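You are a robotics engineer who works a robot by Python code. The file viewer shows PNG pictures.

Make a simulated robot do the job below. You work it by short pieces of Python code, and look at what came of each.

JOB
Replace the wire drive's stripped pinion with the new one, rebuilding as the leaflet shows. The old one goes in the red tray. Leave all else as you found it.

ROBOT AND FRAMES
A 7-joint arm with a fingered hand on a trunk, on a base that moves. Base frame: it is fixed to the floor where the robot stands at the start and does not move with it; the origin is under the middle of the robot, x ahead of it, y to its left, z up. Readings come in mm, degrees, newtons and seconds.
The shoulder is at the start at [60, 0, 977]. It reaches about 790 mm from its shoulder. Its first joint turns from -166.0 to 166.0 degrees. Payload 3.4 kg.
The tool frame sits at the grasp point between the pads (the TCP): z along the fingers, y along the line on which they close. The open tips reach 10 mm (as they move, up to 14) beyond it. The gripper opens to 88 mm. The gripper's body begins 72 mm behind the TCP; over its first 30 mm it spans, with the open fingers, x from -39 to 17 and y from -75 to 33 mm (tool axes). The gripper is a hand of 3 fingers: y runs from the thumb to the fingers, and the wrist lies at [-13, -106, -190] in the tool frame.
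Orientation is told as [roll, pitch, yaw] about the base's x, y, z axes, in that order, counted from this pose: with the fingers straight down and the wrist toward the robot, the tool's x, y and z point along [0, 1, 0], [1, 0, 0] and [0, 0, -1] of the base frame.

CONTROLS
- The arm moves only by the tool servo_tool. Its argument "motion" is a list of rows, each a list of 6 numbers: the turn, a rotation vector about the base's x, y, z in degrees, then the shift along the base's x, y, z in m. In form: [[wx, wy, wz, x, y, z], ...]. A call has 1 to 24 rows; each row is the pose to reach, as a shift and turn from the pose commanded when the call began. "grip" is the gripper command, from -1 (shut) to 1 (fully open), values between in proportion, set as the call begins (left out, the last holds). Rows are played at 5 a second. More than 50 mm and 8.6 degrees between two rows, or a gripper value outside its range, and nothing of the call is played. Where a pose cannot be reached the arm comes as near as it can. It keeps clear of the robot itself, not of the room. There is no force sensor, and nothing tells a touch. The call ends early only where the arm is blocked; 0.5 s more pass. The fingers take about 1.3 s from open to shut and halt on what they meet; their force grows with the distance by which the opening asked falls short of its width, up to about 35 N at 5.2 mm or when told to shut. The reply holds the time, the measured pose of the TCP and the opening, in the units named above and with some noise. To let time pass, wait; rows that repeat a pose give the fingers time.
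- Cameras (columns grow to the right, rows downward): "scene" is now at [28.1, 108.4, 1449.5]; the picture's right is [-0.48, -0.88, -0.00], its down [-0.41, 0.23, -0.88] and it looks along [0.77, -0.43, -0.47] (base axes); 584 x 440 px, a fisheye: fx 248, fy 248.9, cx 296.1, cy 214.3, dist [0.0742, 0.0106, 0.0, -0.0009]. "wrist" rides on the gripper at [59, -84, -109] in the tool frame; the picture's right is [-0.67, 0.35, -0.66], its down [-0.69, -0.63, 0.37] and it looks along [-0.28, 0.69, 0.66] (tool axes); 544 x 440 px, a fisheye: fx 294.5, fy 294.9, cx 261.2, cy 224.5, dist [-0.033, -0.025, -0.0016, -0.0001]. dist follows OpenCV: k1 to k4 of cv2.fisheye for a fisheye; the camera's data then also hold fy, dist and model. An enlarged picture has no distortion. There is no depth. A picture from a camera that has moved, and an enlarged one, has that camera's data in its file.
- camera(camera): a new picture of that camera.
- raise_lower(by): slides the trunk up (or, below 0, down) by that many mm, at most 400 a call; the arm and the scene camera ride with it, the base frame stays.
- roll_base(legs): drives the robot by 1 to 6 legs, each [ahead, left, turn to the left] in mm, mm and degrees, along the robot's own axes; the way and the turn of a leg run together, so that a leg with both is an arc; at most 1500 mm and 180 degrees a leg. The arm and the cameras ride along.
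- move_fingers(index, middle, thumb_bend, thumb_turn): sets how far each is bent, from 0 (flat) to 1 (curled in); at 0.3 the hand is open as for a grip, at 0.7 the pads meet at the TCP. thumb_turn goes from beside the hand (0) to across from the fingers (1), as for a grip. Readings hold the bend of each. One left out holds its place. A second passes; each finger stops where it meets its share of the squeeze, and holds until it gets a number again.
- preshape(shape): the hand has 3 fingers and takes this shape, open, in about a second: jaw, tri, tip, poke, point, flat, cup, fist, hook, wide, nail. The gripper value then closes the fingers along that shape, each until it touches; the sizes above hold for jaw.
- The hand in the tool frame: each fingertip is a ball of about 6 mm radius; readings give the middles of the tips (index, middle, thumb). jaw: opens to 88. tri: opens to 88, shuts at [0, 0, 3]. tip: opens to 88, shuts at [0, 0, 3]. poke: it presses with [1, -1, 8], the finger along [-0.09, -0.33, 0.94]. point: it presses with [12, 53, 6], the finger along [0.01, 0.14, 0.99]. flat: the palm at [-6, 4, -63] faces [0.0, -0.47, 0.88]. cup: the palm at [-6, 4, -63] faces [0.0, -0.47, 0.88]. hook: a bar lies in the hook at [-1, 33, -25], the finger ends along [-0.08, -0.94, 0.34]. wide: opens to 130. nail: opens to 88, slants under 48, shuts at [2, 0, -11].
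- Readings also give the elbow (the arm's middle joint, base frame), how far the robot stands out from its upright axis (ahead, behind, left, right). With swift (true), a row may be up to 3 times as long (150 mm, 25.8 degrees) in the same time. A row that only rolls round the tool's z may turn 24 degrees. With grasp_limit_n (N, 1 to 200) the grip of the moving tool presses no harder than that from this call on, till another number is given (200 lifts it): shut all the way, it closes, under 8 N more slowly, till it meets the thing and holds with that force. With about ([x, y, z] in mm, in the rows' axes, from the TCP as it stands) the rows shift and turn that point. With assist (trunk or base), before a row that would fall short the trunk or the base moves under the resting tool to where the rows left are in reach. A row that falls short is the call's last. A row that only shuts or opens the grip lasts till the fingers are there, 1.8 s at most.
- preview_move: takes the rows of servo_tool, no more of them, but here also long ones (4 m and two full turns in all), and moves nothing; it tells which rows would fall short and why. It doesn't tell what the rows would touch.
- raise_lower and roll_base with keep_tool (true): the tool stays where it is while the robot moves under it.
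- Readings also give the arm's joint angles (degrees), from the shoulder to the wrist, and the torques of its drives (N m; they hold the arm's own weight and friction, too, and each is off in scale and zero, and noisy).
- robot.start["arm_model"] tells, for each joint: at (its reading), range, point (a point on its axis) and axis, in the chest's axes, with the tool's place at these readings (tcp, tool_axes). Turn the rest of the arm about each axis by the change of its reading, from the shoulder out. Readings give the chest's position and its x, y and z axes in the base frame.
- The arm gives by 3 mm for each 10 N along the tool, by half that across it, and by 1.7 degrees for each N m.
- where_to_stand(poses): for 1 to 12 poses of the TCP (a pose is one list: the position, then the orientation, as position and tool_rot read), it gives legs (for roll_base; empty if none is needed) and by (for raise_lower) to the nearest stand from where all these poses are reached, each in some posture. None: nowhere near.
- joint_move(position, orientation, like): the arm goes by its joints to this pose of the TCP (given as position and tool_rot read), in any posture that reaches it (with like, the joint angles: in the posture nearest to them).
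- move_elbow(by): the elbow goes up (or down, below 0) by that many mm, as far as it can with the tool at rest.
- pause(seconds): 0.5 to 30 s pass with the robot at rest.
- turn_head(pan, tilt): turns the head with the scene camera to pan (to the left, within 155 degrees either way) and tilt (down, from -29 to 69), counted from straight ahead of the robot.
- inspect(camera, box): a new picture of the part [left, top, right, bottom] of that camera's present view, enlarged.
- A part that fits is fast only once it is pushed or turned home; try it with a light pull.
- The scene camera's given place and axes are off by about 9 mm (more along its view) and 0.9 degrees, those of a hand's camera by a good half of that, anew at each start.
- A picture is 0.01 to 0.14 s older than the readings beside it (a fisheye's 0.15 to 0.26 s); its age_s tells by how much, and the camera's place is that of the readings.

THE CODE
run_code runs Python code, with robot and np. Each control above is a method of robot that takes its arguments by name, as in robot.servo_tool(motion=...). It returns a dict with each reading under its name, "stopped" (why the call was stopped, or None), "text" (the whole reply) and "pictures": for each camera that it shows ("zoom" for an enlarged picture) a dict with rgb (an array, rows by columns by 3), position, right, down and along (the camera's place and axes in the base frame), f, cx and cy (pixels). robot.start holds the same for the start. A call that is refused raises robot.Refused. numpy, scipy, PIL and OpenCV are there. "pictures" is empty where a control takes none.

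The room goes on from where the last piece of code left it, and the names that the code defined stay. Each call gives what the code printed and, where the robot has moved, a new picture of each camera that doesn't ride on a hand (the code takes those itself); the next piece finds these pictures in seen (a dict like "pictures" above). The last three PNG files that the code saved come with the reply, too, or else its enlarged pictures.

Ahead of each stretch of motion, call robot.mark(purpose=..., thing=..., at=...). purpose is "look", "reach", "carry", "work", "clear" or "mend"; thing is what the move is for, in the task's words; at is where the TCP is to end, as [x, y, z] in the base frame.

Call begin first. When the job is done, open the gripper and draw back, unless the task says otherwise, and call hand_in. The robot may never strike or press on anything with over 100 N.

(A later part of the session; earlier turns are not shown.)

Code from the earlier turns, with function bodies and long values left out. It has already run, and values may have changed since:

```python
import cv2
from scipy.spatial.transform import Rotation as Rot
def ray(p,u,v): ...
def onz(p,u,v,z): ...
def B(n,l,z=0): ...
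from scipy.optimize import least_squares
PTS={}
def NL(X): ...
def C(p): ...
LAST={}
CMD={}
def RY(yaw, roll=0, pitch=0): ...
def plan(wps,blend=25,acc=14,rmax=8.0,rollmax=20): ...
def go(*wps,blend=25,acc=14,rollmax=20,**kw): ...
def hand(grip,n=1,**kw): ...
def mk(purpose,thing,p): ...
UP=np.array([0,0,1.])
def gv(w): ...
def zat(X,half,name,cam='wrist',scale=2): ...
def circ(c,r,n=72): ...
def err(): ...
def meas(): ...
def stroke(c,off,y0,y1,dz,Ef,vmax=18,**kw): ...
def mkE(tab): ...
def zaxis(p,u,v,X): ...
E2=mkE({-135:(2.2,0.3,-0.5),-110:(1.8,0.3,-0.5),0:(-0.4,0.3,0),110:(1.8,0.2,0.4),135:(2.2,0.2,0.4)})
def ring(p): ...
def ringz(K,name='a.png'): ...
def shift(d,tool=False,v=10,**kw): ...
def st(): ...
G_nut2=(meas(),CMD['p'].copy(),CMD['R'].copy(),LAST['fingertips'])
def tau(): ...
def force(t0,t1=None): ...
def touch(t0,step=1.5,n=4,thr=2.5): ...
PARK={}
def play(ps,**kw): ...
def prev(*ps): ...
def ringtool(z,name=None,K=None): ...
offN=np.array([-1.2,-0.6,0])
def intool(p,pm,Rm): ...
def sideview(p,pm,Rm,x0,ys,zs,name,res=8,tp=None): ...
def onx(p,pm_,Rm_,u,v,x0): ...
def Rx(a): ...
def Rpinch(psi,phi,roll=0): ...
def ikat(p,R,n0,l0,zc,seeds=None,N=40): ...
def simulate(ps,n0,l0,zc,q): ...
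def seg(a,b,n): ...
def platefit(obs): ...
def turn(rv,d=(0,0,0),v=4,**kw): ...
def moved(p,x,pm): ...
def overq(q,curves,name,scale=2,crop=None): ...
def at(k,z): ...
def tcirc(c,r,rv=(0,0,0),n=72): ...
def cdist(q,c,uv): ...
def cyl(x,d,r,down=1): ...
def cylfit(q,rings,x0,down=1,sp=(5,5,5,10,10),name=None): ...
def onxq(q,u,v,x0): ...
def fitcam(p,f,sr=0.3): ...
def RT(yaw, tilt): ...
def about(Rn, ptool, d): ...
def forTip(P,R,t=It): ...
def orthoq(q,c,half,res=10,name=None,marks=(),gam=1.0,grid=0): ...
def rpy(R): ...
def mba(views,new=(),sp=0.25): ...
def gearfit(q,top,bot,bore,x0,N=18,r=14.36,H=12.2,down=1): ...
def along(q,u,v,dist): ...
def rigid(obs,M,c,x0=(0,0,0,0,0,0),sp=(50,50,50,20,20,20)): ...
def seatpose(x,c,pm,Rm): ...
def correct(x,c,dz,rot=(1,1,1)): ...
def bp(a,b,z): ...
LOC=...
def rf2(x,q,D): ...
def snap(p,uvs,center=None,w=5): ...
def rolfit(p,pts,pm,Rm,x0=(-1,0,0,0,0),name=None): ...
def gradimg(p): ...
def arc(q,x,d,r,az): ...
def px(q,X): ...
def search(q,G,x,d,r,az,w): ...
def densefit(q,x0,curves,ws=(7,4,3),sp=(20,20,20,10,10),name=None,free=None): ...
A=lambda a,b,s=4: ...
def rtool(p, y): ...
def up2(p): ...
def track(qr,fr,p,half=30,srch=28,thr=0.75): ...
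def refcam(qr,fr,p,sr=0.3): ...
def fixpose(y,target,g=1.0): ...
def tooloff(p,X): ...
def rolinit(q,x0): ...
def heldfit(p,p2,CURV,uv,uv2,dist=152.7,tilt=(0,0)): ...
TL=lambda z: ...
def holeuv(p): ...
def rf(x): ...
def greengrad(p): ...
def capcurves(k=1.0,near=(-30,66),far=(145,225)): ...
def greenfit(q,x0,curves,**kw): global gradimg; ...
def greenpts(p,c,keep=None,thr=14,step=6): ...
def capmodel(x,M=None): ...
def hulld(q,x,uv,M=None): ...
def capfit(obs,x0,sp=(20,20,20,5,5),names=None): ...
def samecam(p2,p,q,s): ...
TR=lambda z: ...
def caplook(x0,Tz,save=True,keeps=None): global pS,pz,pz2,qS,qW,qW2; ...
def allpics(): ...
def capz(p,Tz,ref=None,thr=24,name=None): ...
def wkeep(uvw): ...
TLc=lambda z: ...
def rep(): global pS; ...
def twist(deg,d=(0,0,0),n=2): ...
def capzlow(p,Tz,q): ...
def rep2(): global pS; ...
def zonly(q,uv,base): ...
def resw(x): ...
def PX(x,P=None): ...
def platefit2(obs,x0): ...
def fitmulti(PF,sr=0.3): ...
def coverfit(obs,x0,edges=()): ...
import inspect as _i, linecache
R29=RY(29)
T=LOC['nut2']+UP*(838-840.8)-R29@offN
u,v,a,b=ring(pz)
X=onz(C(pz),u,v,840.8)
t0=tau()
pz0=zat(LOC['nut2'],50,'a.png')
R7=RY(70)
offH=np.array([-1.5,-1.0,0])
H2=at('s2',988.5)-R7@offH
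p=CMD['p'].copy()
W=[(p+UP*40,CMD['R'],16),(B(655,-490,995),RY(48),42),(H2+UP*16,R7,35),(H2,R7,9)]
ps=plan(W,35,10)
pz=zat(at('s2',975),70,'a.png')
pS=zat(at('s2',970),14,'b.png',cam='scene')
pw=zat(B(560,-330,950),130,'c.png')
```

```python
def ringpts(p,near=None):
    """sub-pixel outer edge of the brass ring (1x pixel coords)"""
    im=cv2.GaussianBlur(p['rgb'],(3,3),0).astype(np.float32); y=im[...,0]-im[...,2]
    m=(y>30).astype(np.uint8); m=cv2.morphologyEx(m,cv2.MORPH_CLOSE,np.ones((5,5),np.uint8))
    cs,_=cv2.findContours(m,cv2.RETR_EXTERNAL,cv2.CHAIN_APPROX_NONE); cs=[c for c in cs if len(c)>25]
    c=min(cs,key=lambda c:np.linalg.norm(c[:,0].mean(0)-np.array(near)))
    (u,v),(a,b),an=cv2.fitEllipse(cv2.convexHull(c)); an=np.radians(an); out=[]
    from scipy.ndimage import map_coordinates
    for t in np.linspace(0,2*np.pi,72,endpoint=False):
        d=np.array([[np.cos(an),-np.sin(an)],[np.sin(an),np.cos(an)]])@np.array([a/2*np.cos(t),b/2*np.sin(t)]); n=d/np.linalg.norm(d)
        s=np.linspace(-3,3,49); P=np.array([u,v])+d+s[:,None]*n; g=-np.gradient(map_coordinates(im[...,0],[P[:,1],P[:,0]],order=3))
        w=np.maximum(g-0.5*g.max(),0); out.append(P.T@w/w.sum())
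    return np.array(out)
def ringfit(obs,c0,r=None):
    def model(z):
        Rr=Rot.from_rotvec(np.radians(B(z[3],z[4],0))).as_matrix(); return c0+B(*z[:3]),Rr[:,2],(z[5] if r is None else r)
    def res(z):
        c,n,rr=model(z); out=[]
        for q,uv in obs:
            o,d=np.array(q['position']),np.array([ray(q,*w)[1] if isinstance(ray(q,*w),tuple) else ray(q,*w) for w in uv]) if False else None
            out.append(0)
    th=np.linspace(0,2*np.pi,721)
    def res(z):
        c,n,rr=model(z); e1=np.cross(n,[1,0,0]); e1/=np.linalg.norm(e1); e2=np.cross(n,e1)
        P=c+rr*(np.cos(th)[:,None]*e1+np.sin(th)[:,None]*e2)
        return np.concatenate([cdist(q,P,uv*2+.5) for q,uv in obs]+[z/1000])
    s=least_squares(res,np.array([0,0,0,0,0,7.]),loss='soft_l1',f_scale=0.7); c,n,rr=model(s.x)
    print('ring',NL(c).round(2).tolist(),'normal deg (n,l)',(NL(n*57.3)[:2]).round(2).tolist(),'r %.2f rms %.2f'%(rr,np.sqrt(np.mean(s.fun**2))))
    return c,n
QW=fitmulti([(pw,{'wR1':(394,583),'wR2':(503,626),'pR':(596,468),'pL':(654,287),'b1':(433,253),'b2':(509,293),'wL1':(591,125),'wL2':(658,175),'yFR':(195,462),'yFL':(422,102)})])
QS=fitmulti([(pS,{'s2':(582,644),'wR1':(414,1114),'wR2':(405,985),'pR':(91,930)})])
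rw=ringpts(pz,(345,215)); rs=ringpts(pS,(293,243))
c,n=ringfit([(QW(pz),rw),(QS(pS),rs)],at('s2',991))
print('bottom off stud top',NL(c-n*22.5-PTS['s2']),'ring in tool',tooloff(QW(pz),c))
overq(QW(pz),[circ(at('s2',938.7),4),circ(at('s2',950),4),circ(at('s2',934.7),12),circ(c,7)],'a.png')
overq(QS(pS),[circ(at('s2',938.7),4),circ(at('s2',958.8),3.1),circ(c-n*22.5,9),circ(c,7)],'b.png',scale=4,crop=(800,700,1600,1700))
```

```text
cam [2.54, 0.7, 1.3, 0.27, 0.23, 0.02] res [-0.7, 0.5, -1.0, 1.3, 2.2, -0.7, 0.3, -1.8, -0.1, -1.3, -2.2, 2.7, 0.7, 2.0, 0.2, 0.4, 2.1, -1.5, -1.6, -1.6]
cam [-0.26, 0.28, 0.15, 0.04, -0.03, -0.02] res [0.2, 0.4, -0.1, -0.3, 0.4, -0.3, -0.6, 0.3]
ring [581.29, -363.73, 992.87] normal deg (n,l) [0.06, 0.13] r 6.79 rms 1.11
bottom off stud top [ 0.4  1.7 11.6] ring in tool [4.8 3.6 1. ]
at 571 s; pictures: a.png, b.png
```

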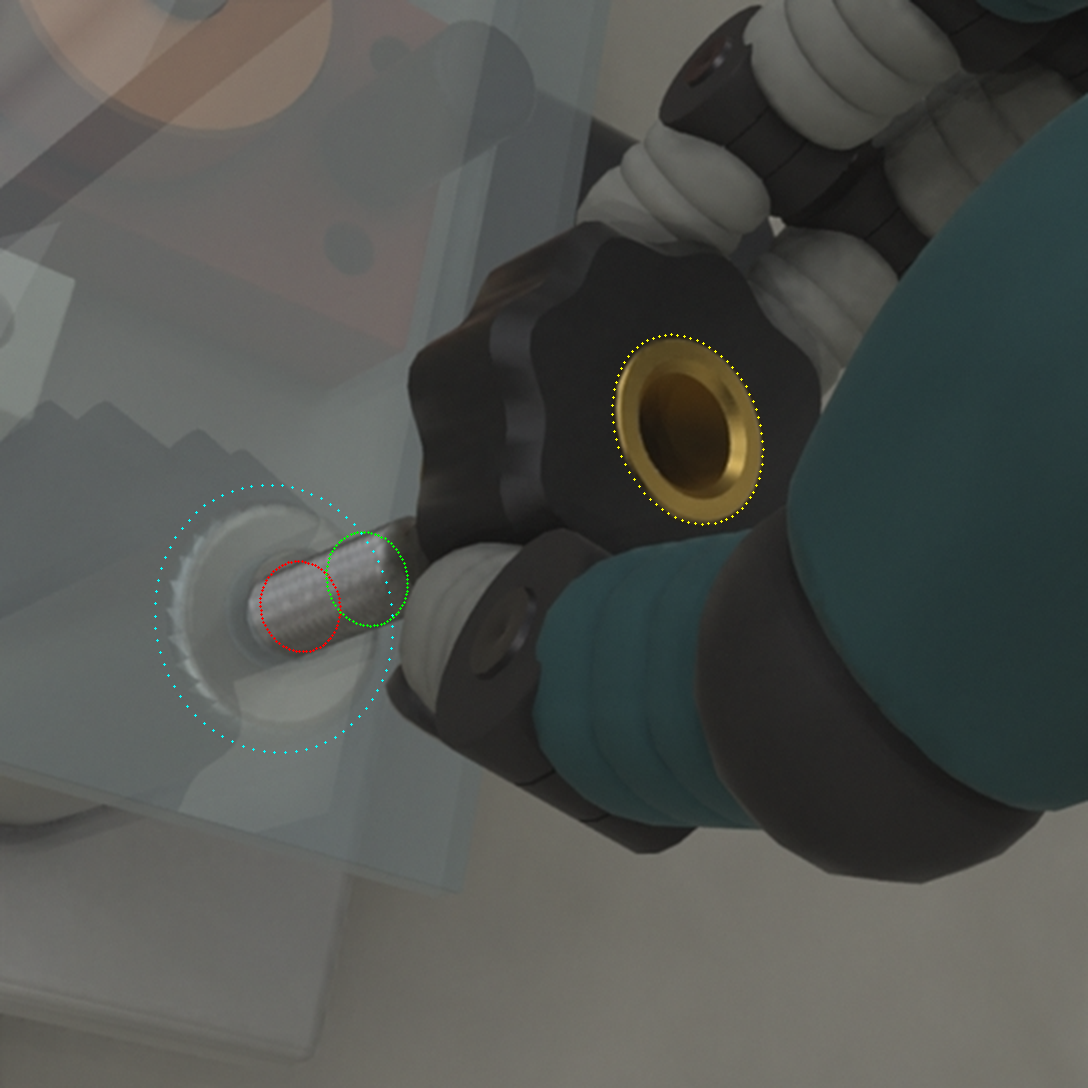

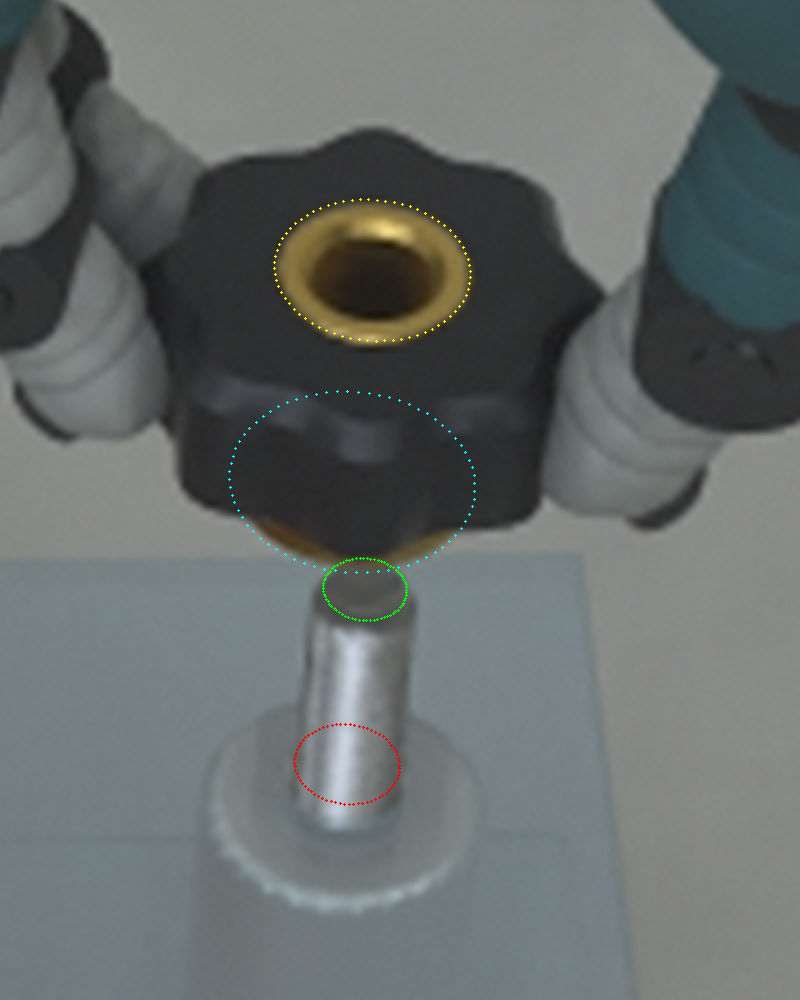

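```python
Rw=RY(128)
pm,Rm=meas(); tcp_true=np.array(QW(pz)['position'])*0+CMD['p']
offH=CMD['R'].T@(c-CMD['p']); print('ring in commanded tool',offH)
offH=np.array([-1.5,-1.0,-4.0]); ebias=c-(CMD['p']+CMD['R']@offH); print('bias',NL(ebias))
T=at('s2',958.8+22.5+3.5)-Rw@offH-ebias
prev((T,Rw),(T-UP*22,Rw),(at('s2',962),RY(60)),(at('s2',962),RY(-30)),(at('s2',962),RY(-135)),(at('s2',962),RY(0)),(at('s2',962),RY(135)))
mk('carry','right nut',at('s2',962))
go((T,Rw,8)); st()
pz=zat(at('s2',970),70,'a.png'); pS=zat(at('s2',965),14,'b.png',cam='scene'); pw=zat(B(560,-330,950),130,'c.png')
```

```text
ring in commanded tool [-1.3  0.8 -4.4]
bias [0.4 1.8 0.4]
every row is in reach
t 572.8 stop None NL [579.25, -368.35, 979.5] rot [-0.1, 0.1, 109.5] err [0.55, -0.96, -0.93] w 25.2 q [-31.6, 36.0, -42.0, 76.2, 48.1, 104.7, -138.4] chest z 1016.5
   tips [[4.8, 18.2, 2.9], [-8.6, 17.5, 3.4], [-0.3, -19.2, 1.3]] tau [0.15, -8.67, -2.22, -4.05, 0.27, 0.35, 0.03]
at 573 s; pictures: scene, a.png, b.png, c.png
```

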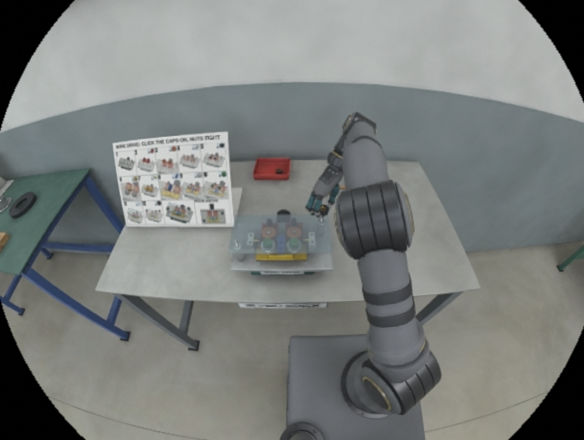

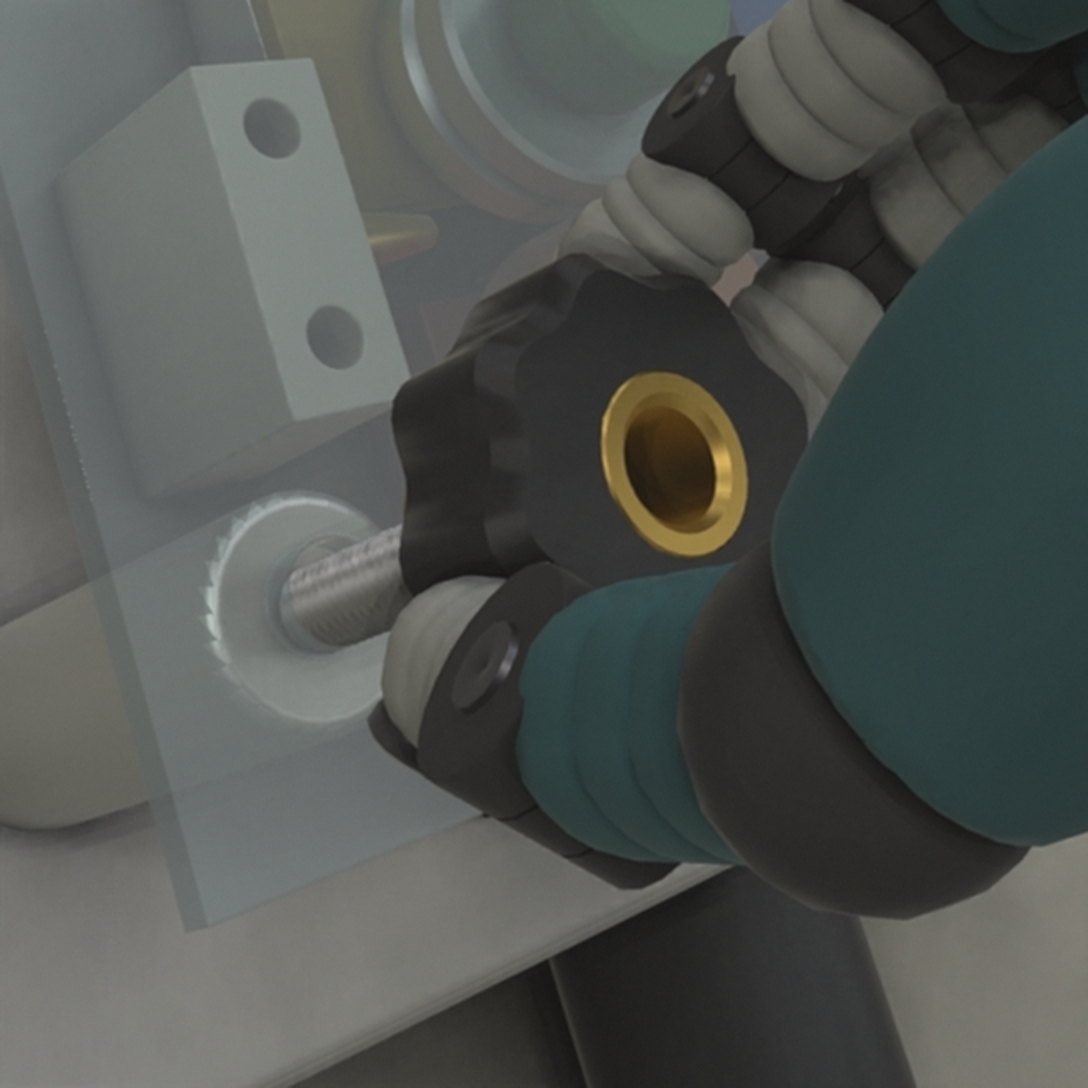

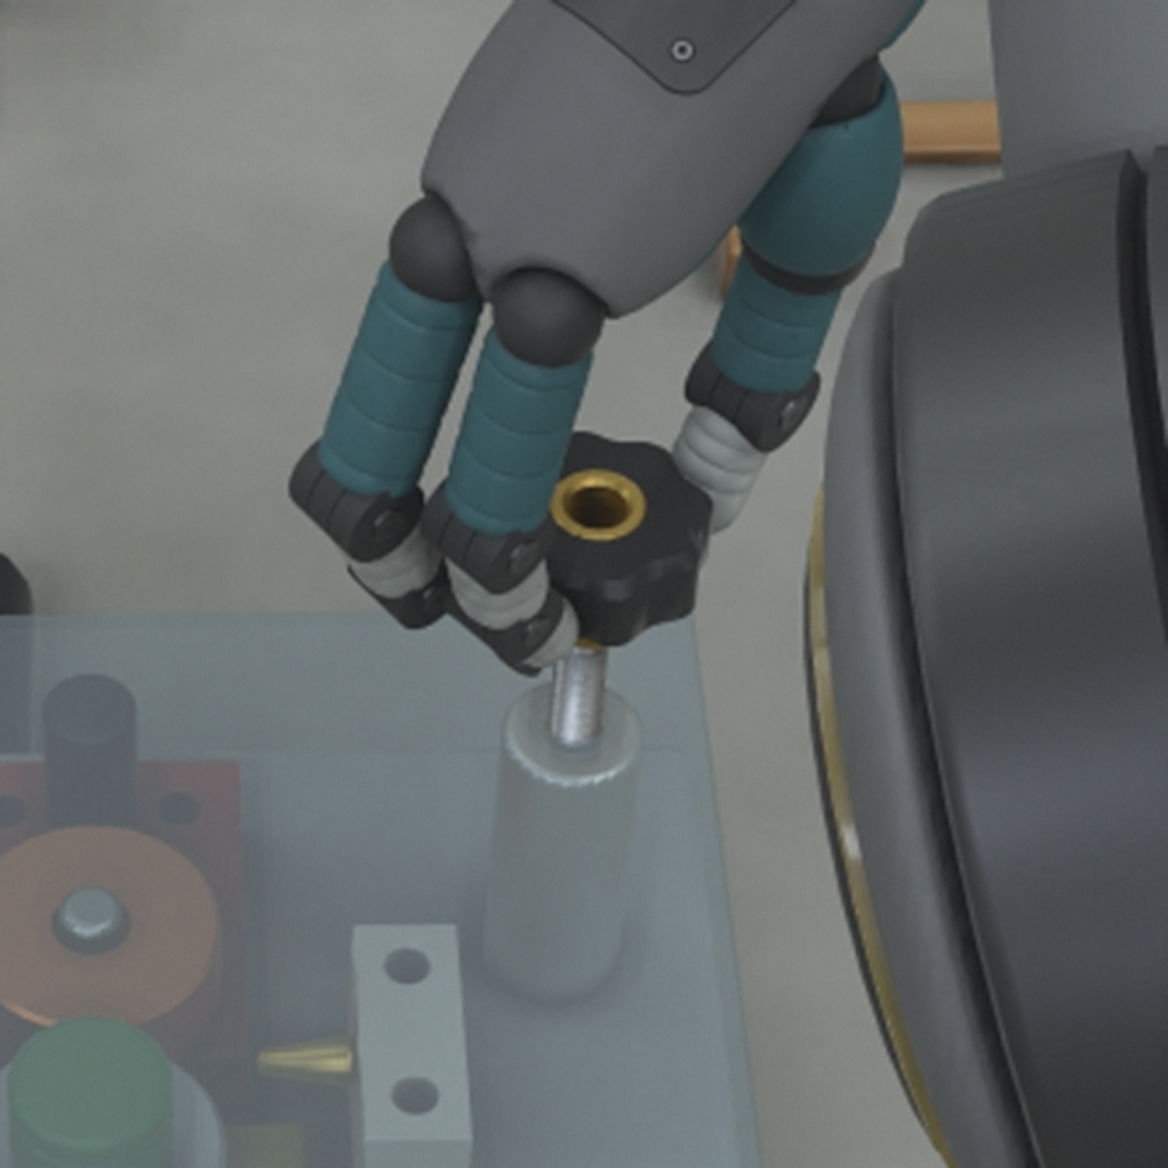

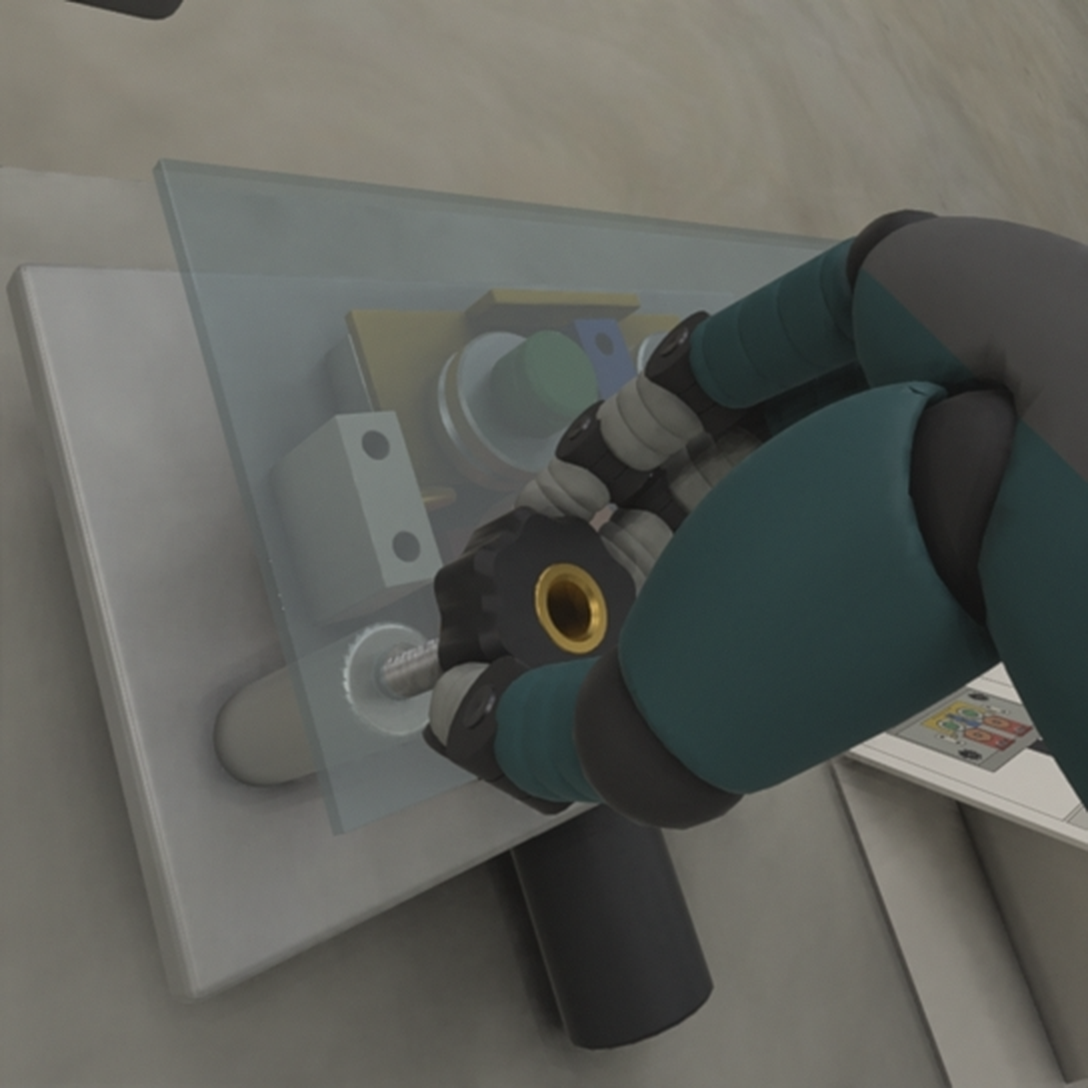

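```python
QW=fitmulti([(pz,{'wR1':(272,128),'wR2':(334,337)}),(pw,{'yFR':(351,311),'b1':(604,343),'wR1':(375,444),'wR2':(406,546)})])
QS=fitmulti([(pS,{'wR1':(415,1095),'wR2':(407,966),'pR':(92,911),'s2':(583,625)})])
rw=ringpts(pz,(337,232)); rs=ringpts(pS,(299,252)); rs=rs[rs[:,0]>280]
c,n=ringfit([(QW(pz),rw),(QS(pS),rs)],at('s2',984))
print('bottom off stud top',NL(c-n*22.5-PTS['s2']))
overq(QW(pz),[circ(at('s2',938.7),4),circ(at('s2',946),4),circ(at('s2',934.7),10.3),circ(c,6.8)],'a.png',scale=4,crop=(300,600,1600,1600))
overq(QS(pS),[circ(at('s2',938.7),4),circ(at('s2',934.7),10.3),circ(c-n*22.5,9),circ(c,6.8)],'b.png',scale=4,crop=(800,700,1600,1700))
```

```text
cam [1.07, 0.96, 1.78, 0.21, -0.06, -0.41] res [-0.9, -0.9, 0.0, -0.4, 0.6, 0.5, 0.4, 0.0, 0.5, 0.8, -0.0, 0.7]
cam [-0.44, 0.4, 0.53, 0.07, -0.04, -0.01] res [0.1, -0.3, -0.1, -0.3, -0.5, 0.3, 0.4, 0.3]
ring [580.88, -365.86, 985.05] normal deg (n,l) [-1.07, 0.35] r 6.79 rms 0.70
bottom off stud top [ 0.4 -0.5  3.8]
at 573 s; pictures: a.png, b.png
```

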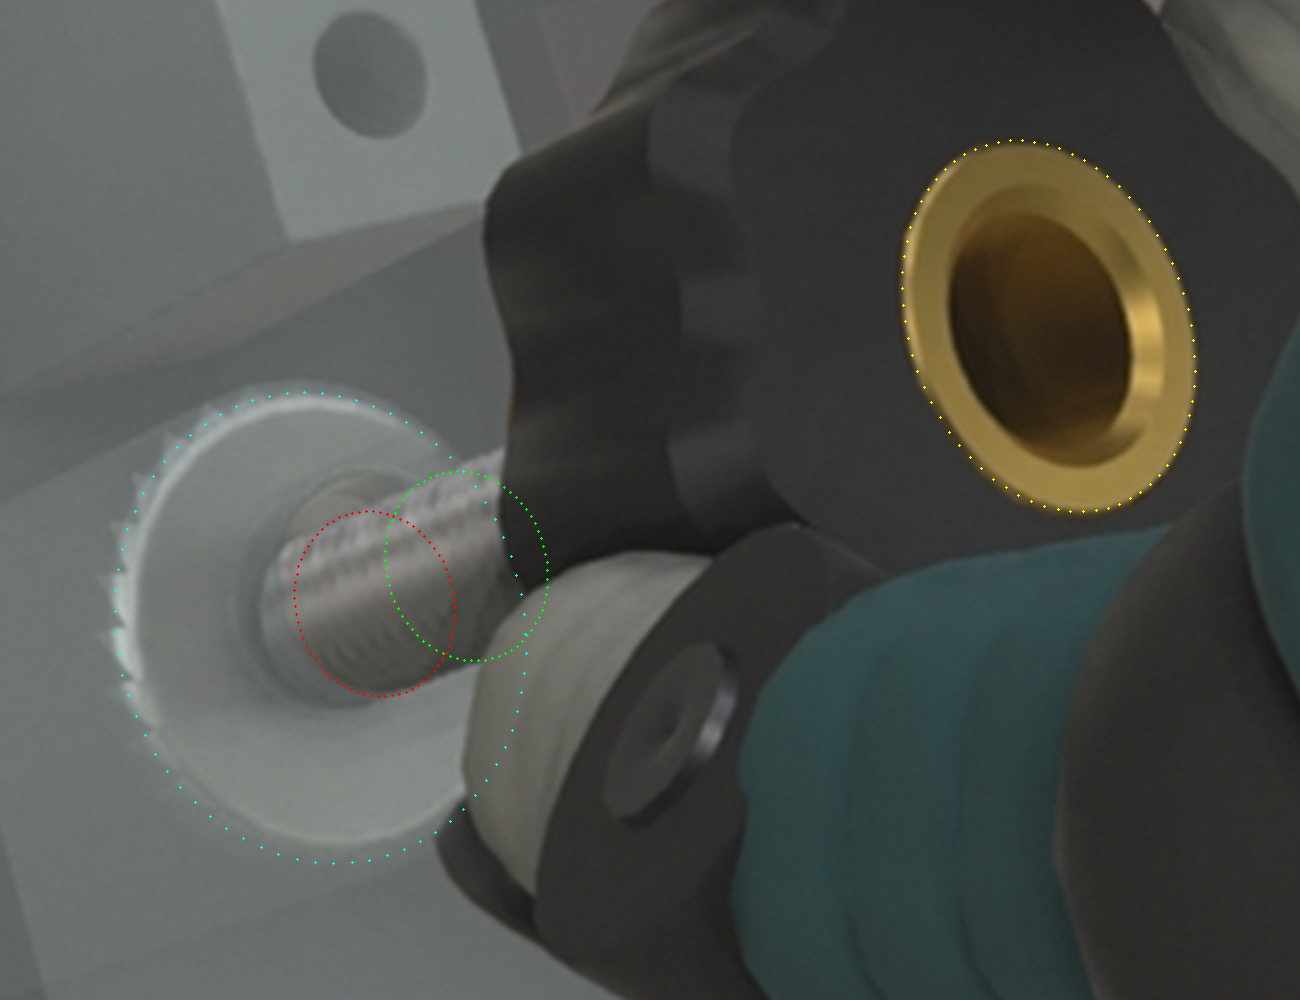

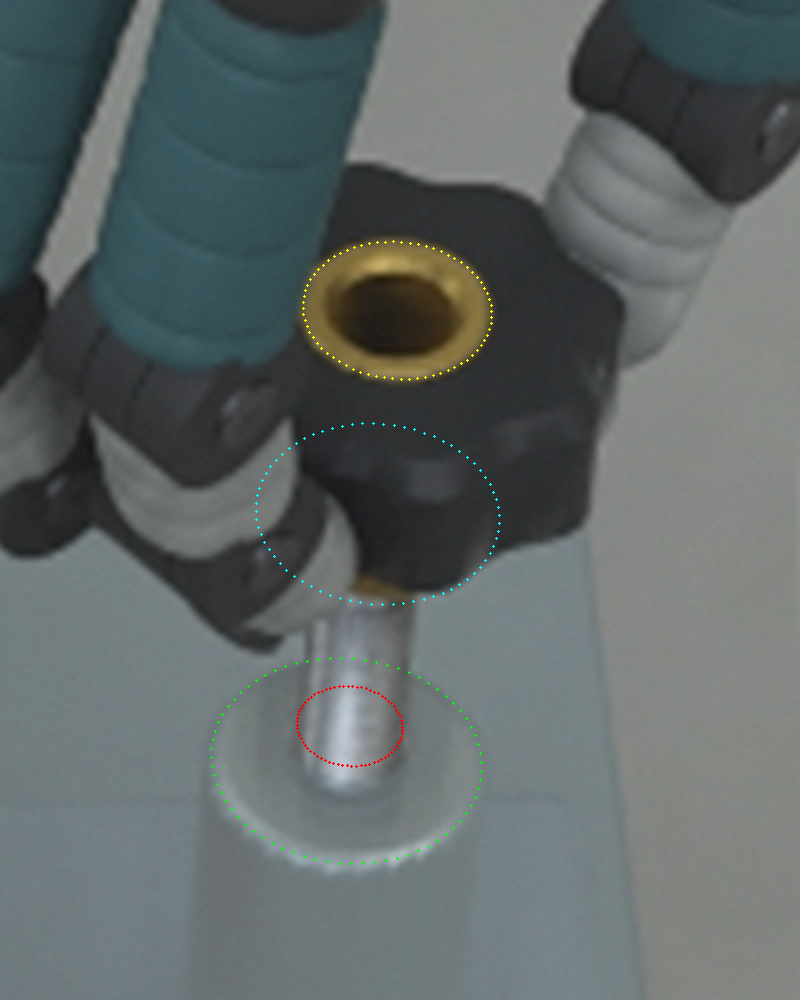

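```python
t0=tau(); p=CMD['p']+B(-0.35,0.45,0)
go((p-UP*2,CMD['R'],3),(p-UP*8,CMD['R'],3),acc=3); F=force(t0); print(F); st()
if F[2]<4:
    shift((0,0,-9),v=4,acc=4); F=force(t0); print(F); st()
pz=zat(at('s2',960),70,'a.png'); pS=zat(at('s2',960),14,'b.png',cam='scene')
```

```text
[-0.1  0.1 -0.2]
t 574.1 stop None NL [578.31, -365.82, 972.0] rot [-0.1, 0.1, 109.5] err [-0.04, 1.12, -0.43] w 25.2 q [-31.8, 36.2, -41.6, 77.5, 48.0, 103.3, -139.0] chest z 1016.5
   tips [[4.8, 18.2, 2.9], [-8.6, 17.5, 3.4], [-0.3, -19.2, 1.3]] tau [0.6, -8.83, -2.05, -4.04, 0.28, 0.35, 0.03]
[ 0.4  0.  -0.6]
t 575.3 stop None NL [578.34, -366.23, 961.3] rot [0.0, 0.2, 109.8] err [-0.01, 0.71, -2.13] w 25.2 q [-31.6, 36.8, -41.2, 78.3, 47.9, 102.3, -140.0] chest z 1016.5
   tips [[4.8, 18.2, 2.9], [-8.6, 17.5, 3.4], [0.8, -18.5, 2.1]] tau [0.2, -8.72, -1.89, -4.49, 0.2, 0.49, 0.05]
at 575 s; pictures: scene, a.png, b.png
```

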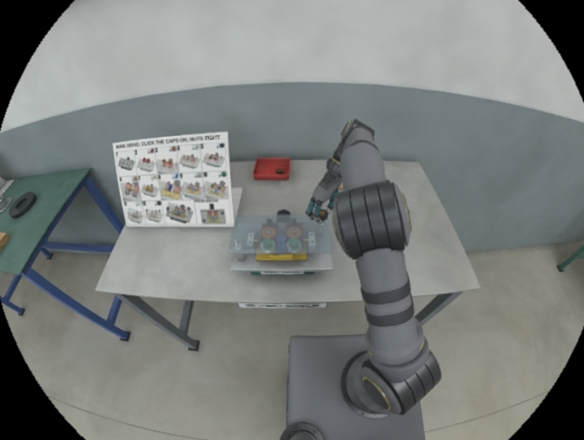

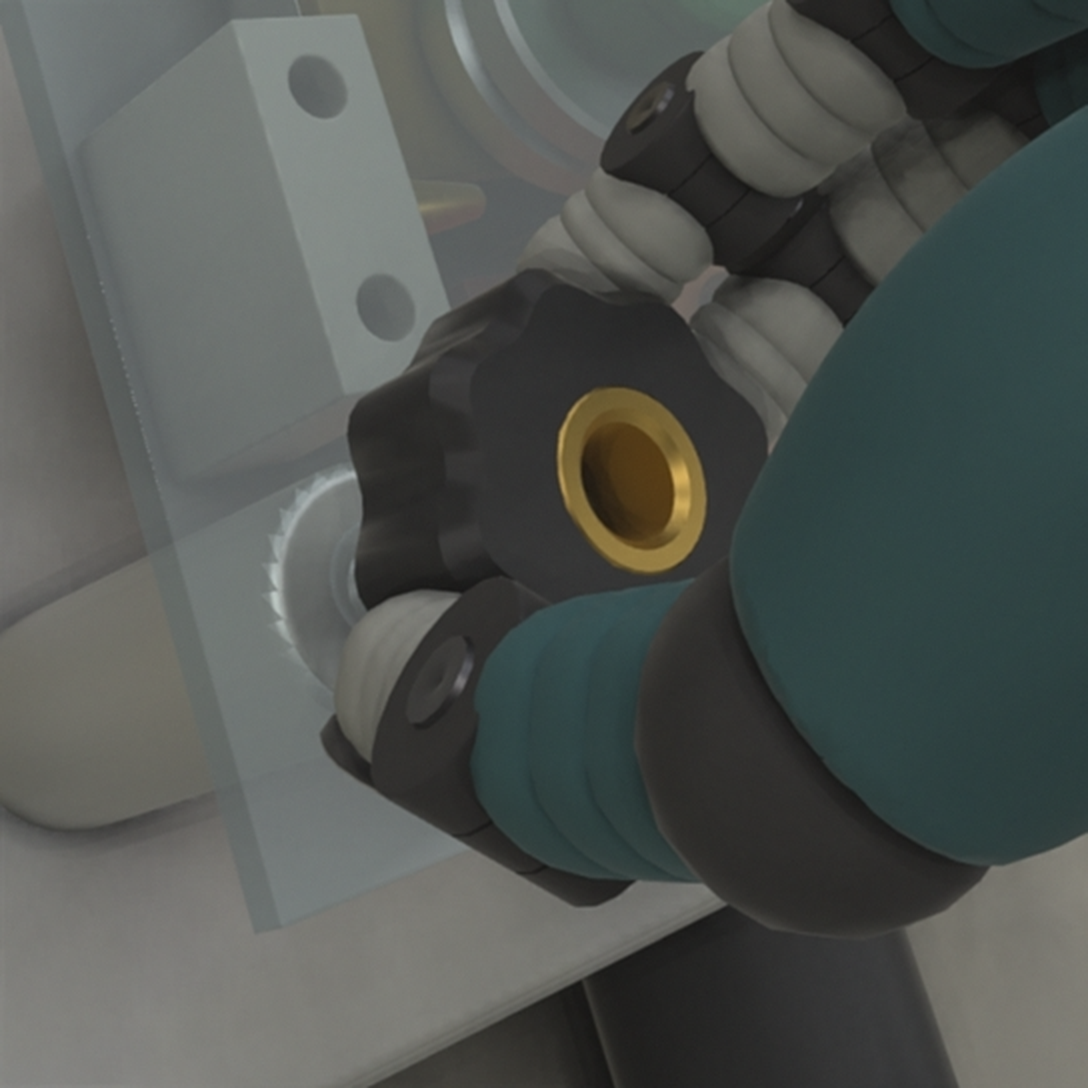

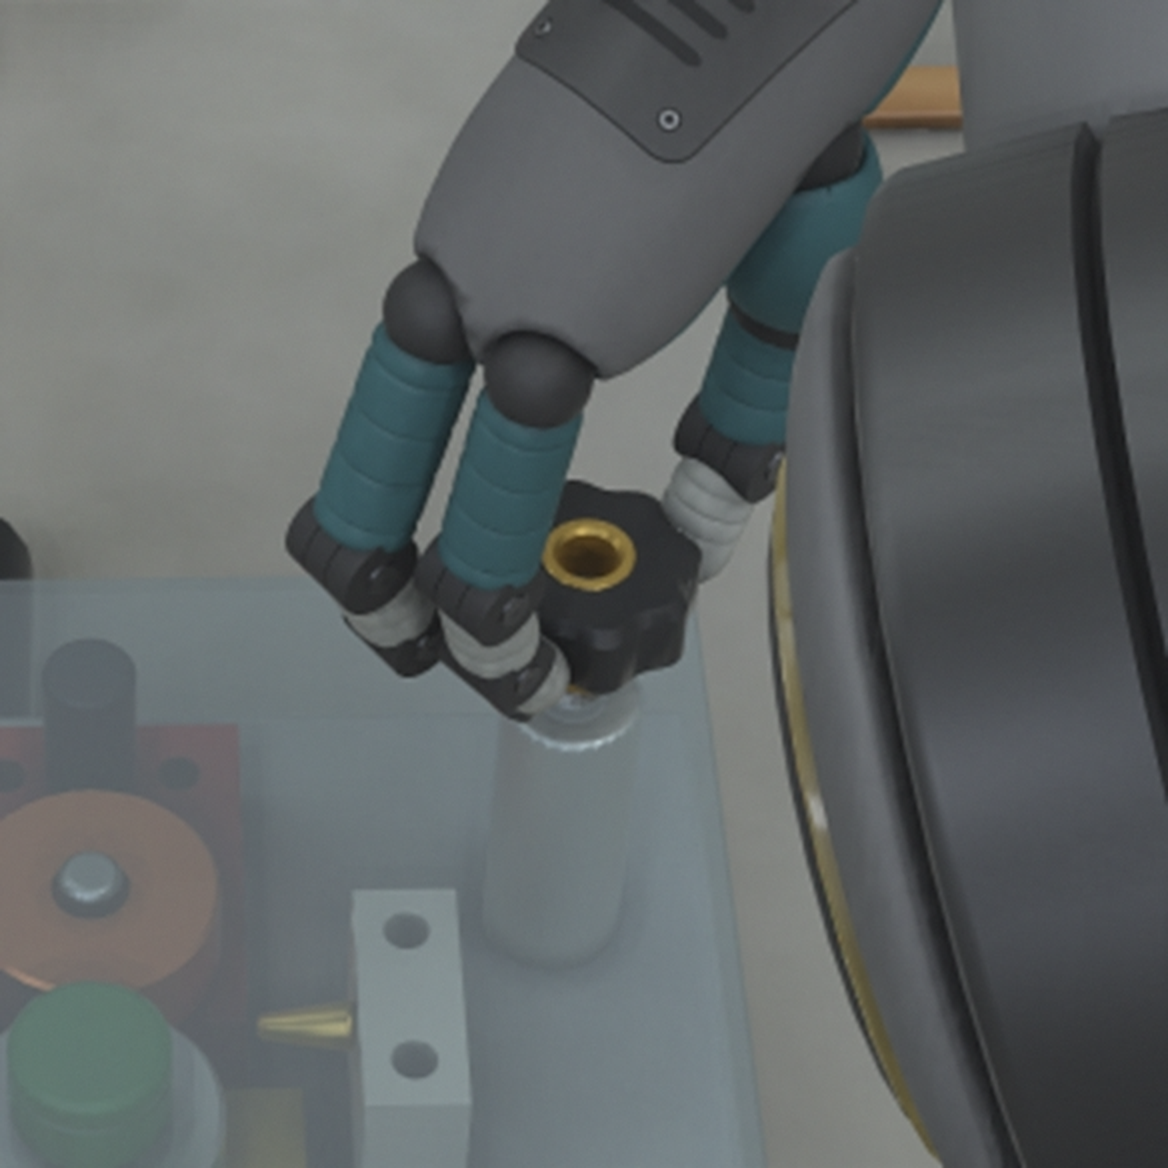

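```python
def nutz(sn,fS,name='b.png',uv=None):
    pass
QS=fitmulti([(pS,{'wR1':(415,1059),'wR2':(407,930),'pR':(91,875)})])
print('ring z',zaxis(QS(pS),589,554,PTS['s2']) if False else [round(float(v),2) for v in NL(onz(QS(pS),(589-.5)/2,(554-.5)/2,968.0))])
shift((0,0,-3.2),v=3,acc=3); print(force(t0))
touch(t0,step=1.0,n=2,thr=1.5); st()
pS=zat(at('s2',960),14,'b.png',cam='scene')
```

```text
cam [-0.1, 0.3, -0.19, -0.01, 0.01, 0.03] res [0.0, 0.0, -0.1, -0.1, -0.0, 0.1]
ring z [579.71, -365.43, 968.0]
[1.1 0.  0.8]
   z 959.5 NL [ 577.9 -366.4] err [-0.5  0.6  0.3] F [2.7 1.  2.8] 25.2
t 576.5 stop None NL [577.87, -366.38, 959.5] rot [0.0, 0.1, 109.9] err [-0.49, 0.55, 0.27] w 25.2 q [-31.5, 36.9, -41.1, 78.7, 47.9, 102.0, -140.4] chest z 1016.6
   tips [[5.2, 17.2, 3.3], [-8.6, 17.5, 3.4], [0.8, -18.5, 2.1]] tau [0.08, -7.95, -1.92, -2.7, -0.32, 0.56, 0.1]
at 576 s; pictures: scene, b.png
```

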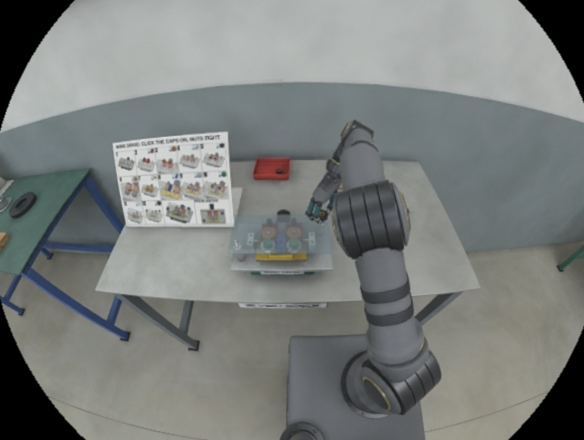

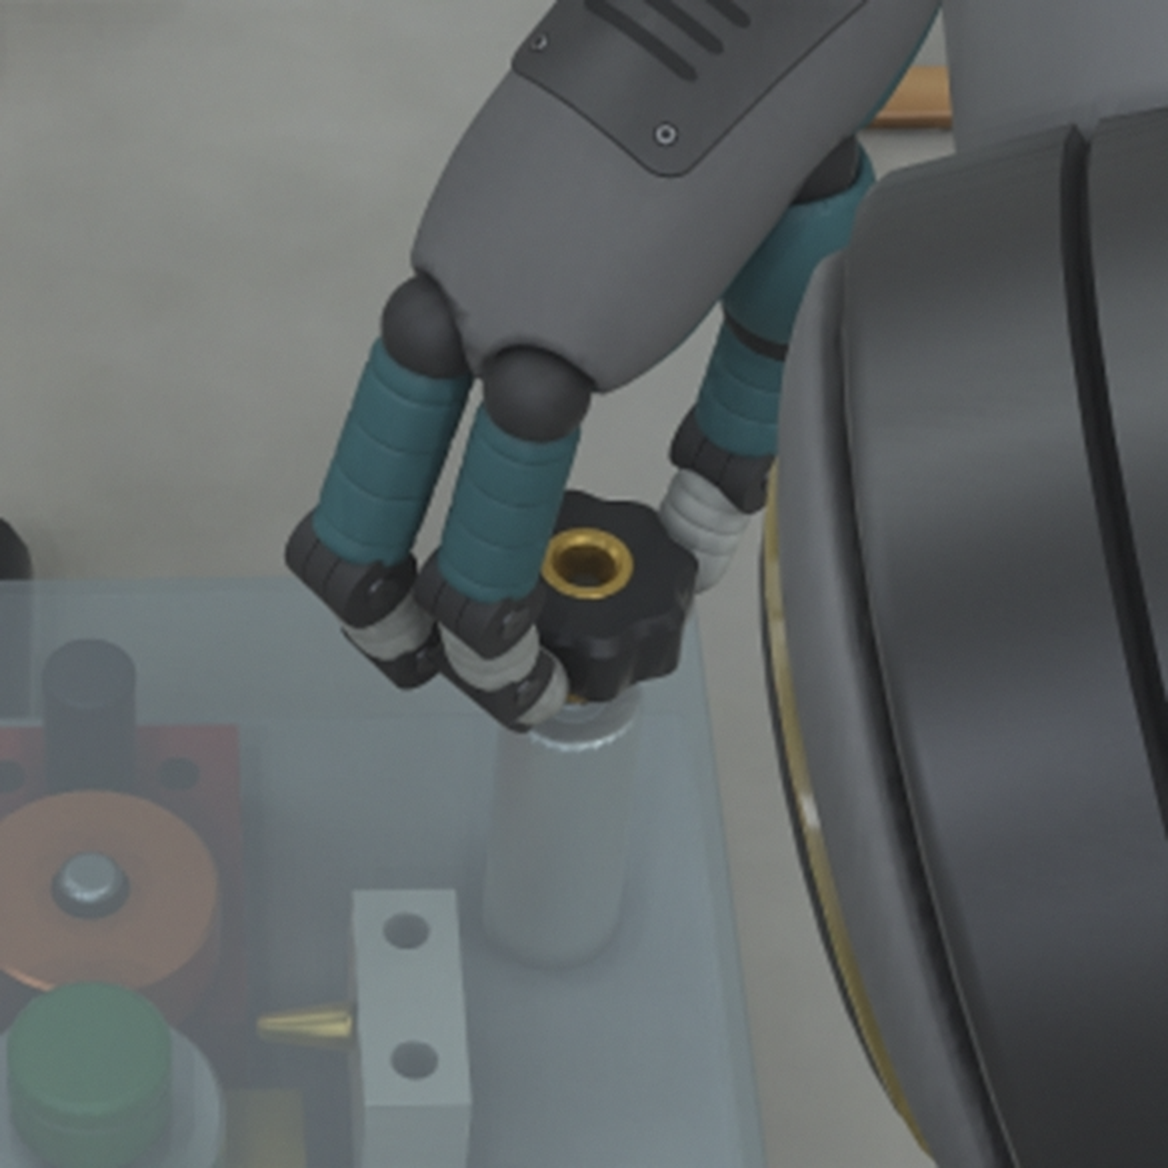

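```python
print([NL(E2(y)).round(2).tolist() for y in(-135,-110,0,110)])
offN=np.array([-1.5,-0.5,0]); c2=at('s2',CMD['p'][2]); 
e128=c2-RY(128)@offN-CMD['p']; print(NL(e128))
E2n=mkE({128:NL(e128),70:(0.5,1.1,0),0:(0.4,0.8,0),-135:(0.3,0.5,0)})
pz1=zat(at('s2',960),70,None)
mk('work','right nut',c2)
stroke(c2,offN,128,-135,-0.9,E2n,vmax=17); st()
pz=zat(at('s2',960),70,'a.png'); pS=zat(at('s2',960),14,'b.png',cam='scene')
```

```text
[[2.2, 0.3, -0.5], [1.8, 0.3, -0.5], [-0.4, 0.3, 0.0], [1.8, 0.2, 0.4]]
[1.1 0.9 0. ]
t 580.7 stop None NL [581.91, -366.84, 958.3] rot [0.8, 0.3, -153.0] err [0.61, 0.57, -0.03] w 24.8 q [-41.5, 41.1, -31.0, 68.3, -0.4, 106.1, 146.0] chest z 1017.2
   tips [[6.1, 17.3, 2.4], [-8.6, 17.5, 3.4], [0.8, -18.5, 2.1]] tau [0.52, -8.28, -1.36, -3.52, 0.25, 0.62, 0.08]
at 581 s; pictures: scene, a.png, b.png
```

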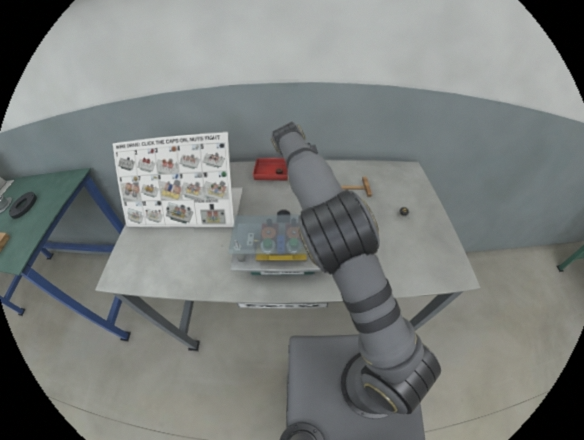

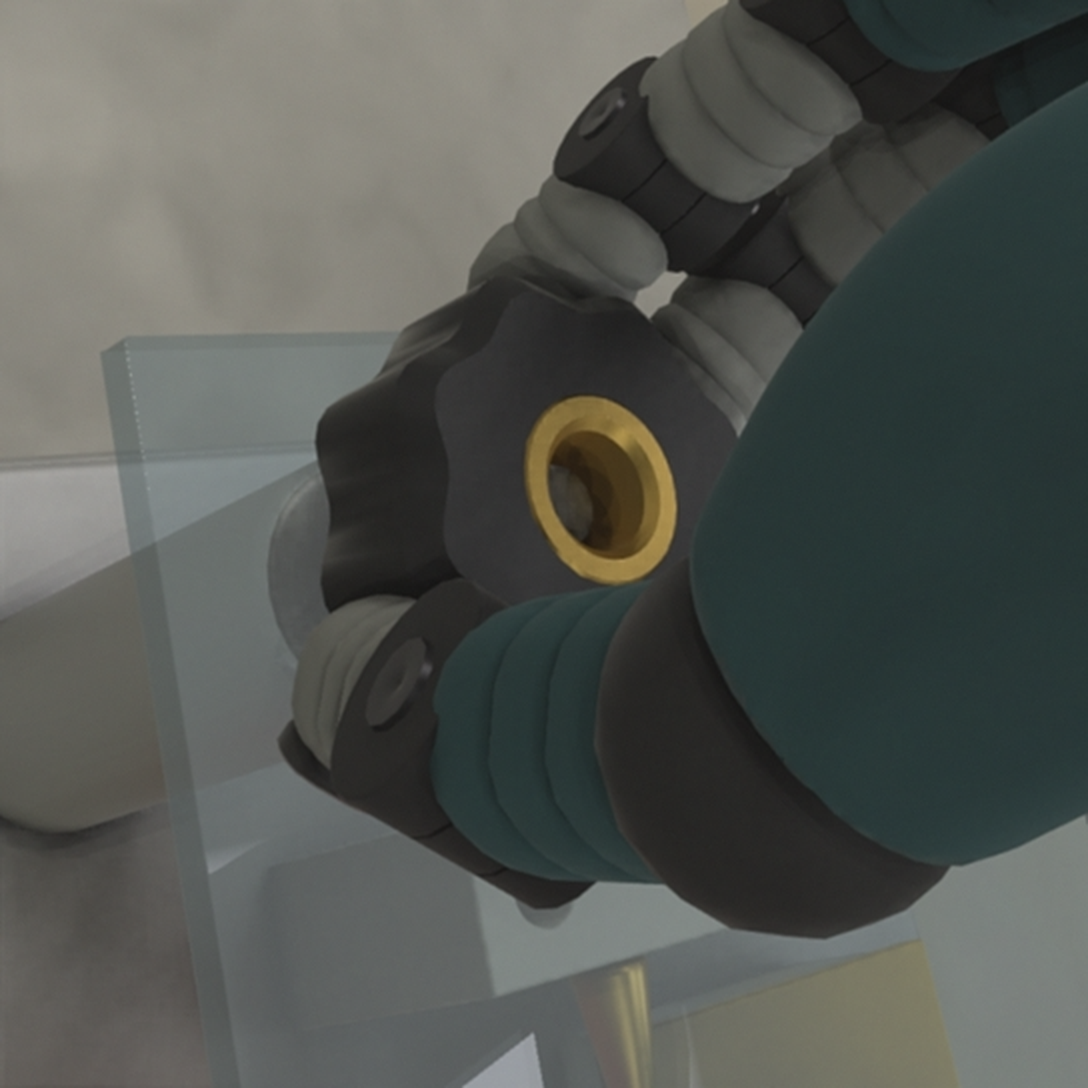

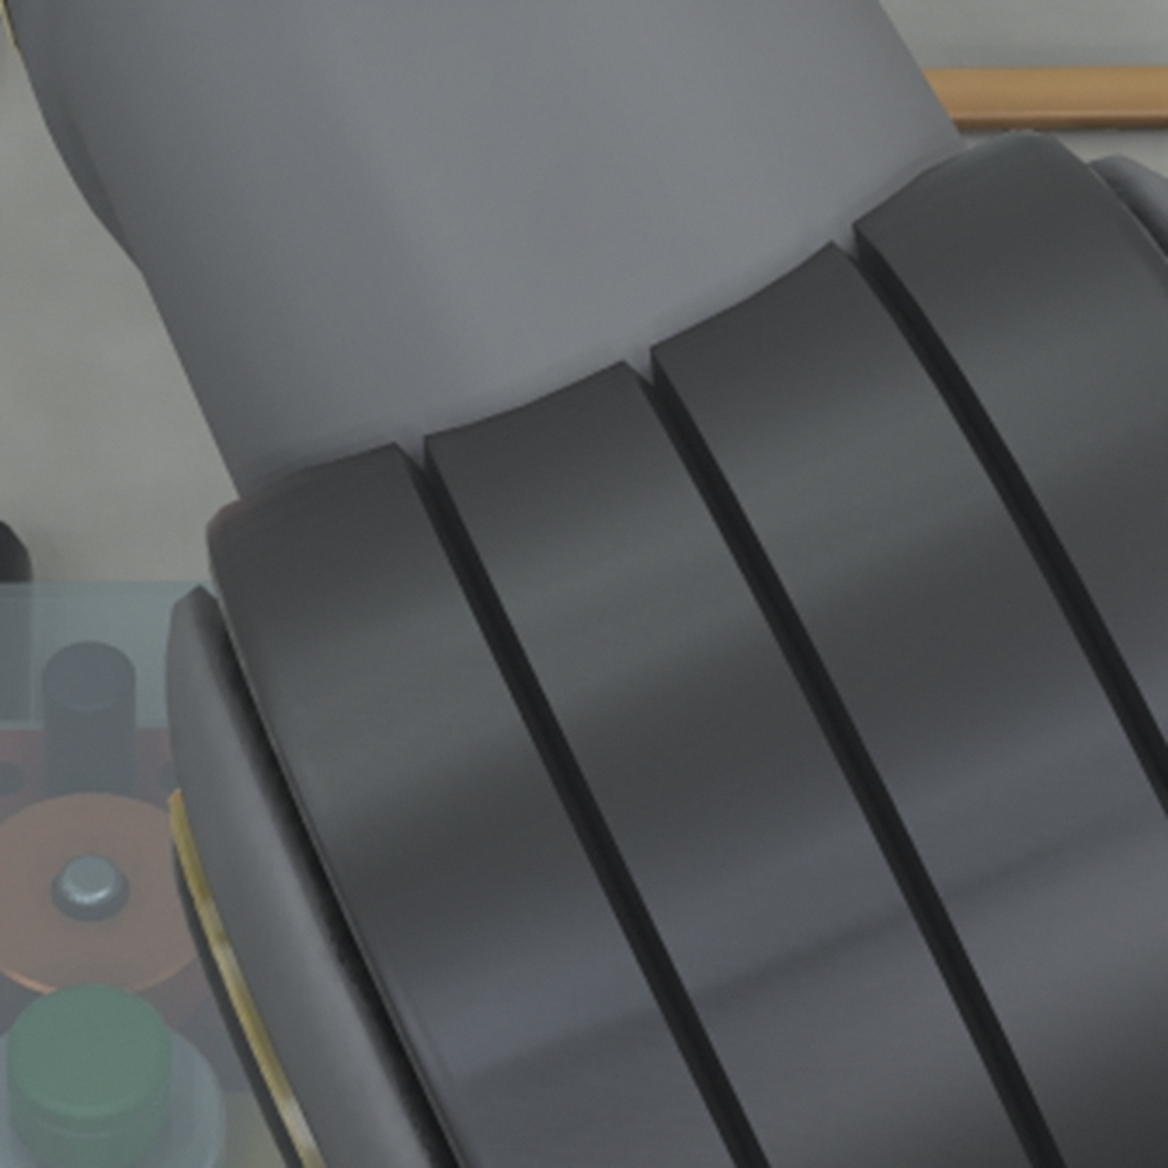

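```python
def ringax(sn,name='a.png'):
    p=zat(at(sn,962),55,name); H_,W_=p['rgb'].shape[:2]
    u,v,a,b=ring(p); q=C(p); z,d=zaxis(p,u*2+.5,v*2+.5,PTS[sn])
    # depth from the ring's size
    rw=ringpts(p,(u,v)); th=np.linspace(0,2*np.pi,721)
    def res(x): 
        P=at(sn,0)+B(*x)+6.79*np.c_[np.cos(th),np.sin(th),0*th]; return cdist(q,P,rw*2+.5)
    s=least_squares(res,[0,0,z],loss='soft_l1'); X=at(sn,0)+B(*s.x)
    X2=onz(q,u,v,z)
    print('ring: z on axis %.2f miss %.2f | by size'%(z,d),s.x.round(2).tolist(),'in tool',tooloff(p,X).round(2).tolist(),'ell %.1f %.1f'%(a,b)); return p,tooloff(p,X)
t1=tau(); hand(gv(44)); print('force was',force(tau(),t1),NL(err())); ringax('s2')
c2=at('s2',959.0)
stroke(c2,offN,-135,135,0,E2n,vmax=22); st(); ringax('s2')
pS=zat(at('s2',960),14,'b.png',cam='scene')
```

```text
force was [ 2.3 -0.3  3. ] [ 0.5  0.1 -1.1]
ring: z on axis 963.62 miss 1.20 | by size [-0.61, 1.05, 963.58] in tool [-0.95, -0.76, -7.09] ell 93.2 129.0
t 585.9 stop None NL [579.07, -366.83, 958.7] rot [-0.2, 0.1, 116.8] err [0.64, 0.29, -0.3] w 43.6 q [-31.1, 39.1, -40.4, 75.6, 46.0, 104.8, -145.4] chest z 1017.4
   tips [[4.9, 28.1, 3.2], [-9.2, 28.0, 2.7], [0.5, -28.6, 2.3]] tau [0.68, -8.82, -1.84, -4.46, 0.15, 0.44, 0.05]
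ring: z on axis 963.08 miss 0.01 | by size [0.11, -0.94, 964.34] in tool [-1.4, -1.61, -6.58] ell 91.9 126.8
at 586 s; pictures: scene, a.png, b.png
```

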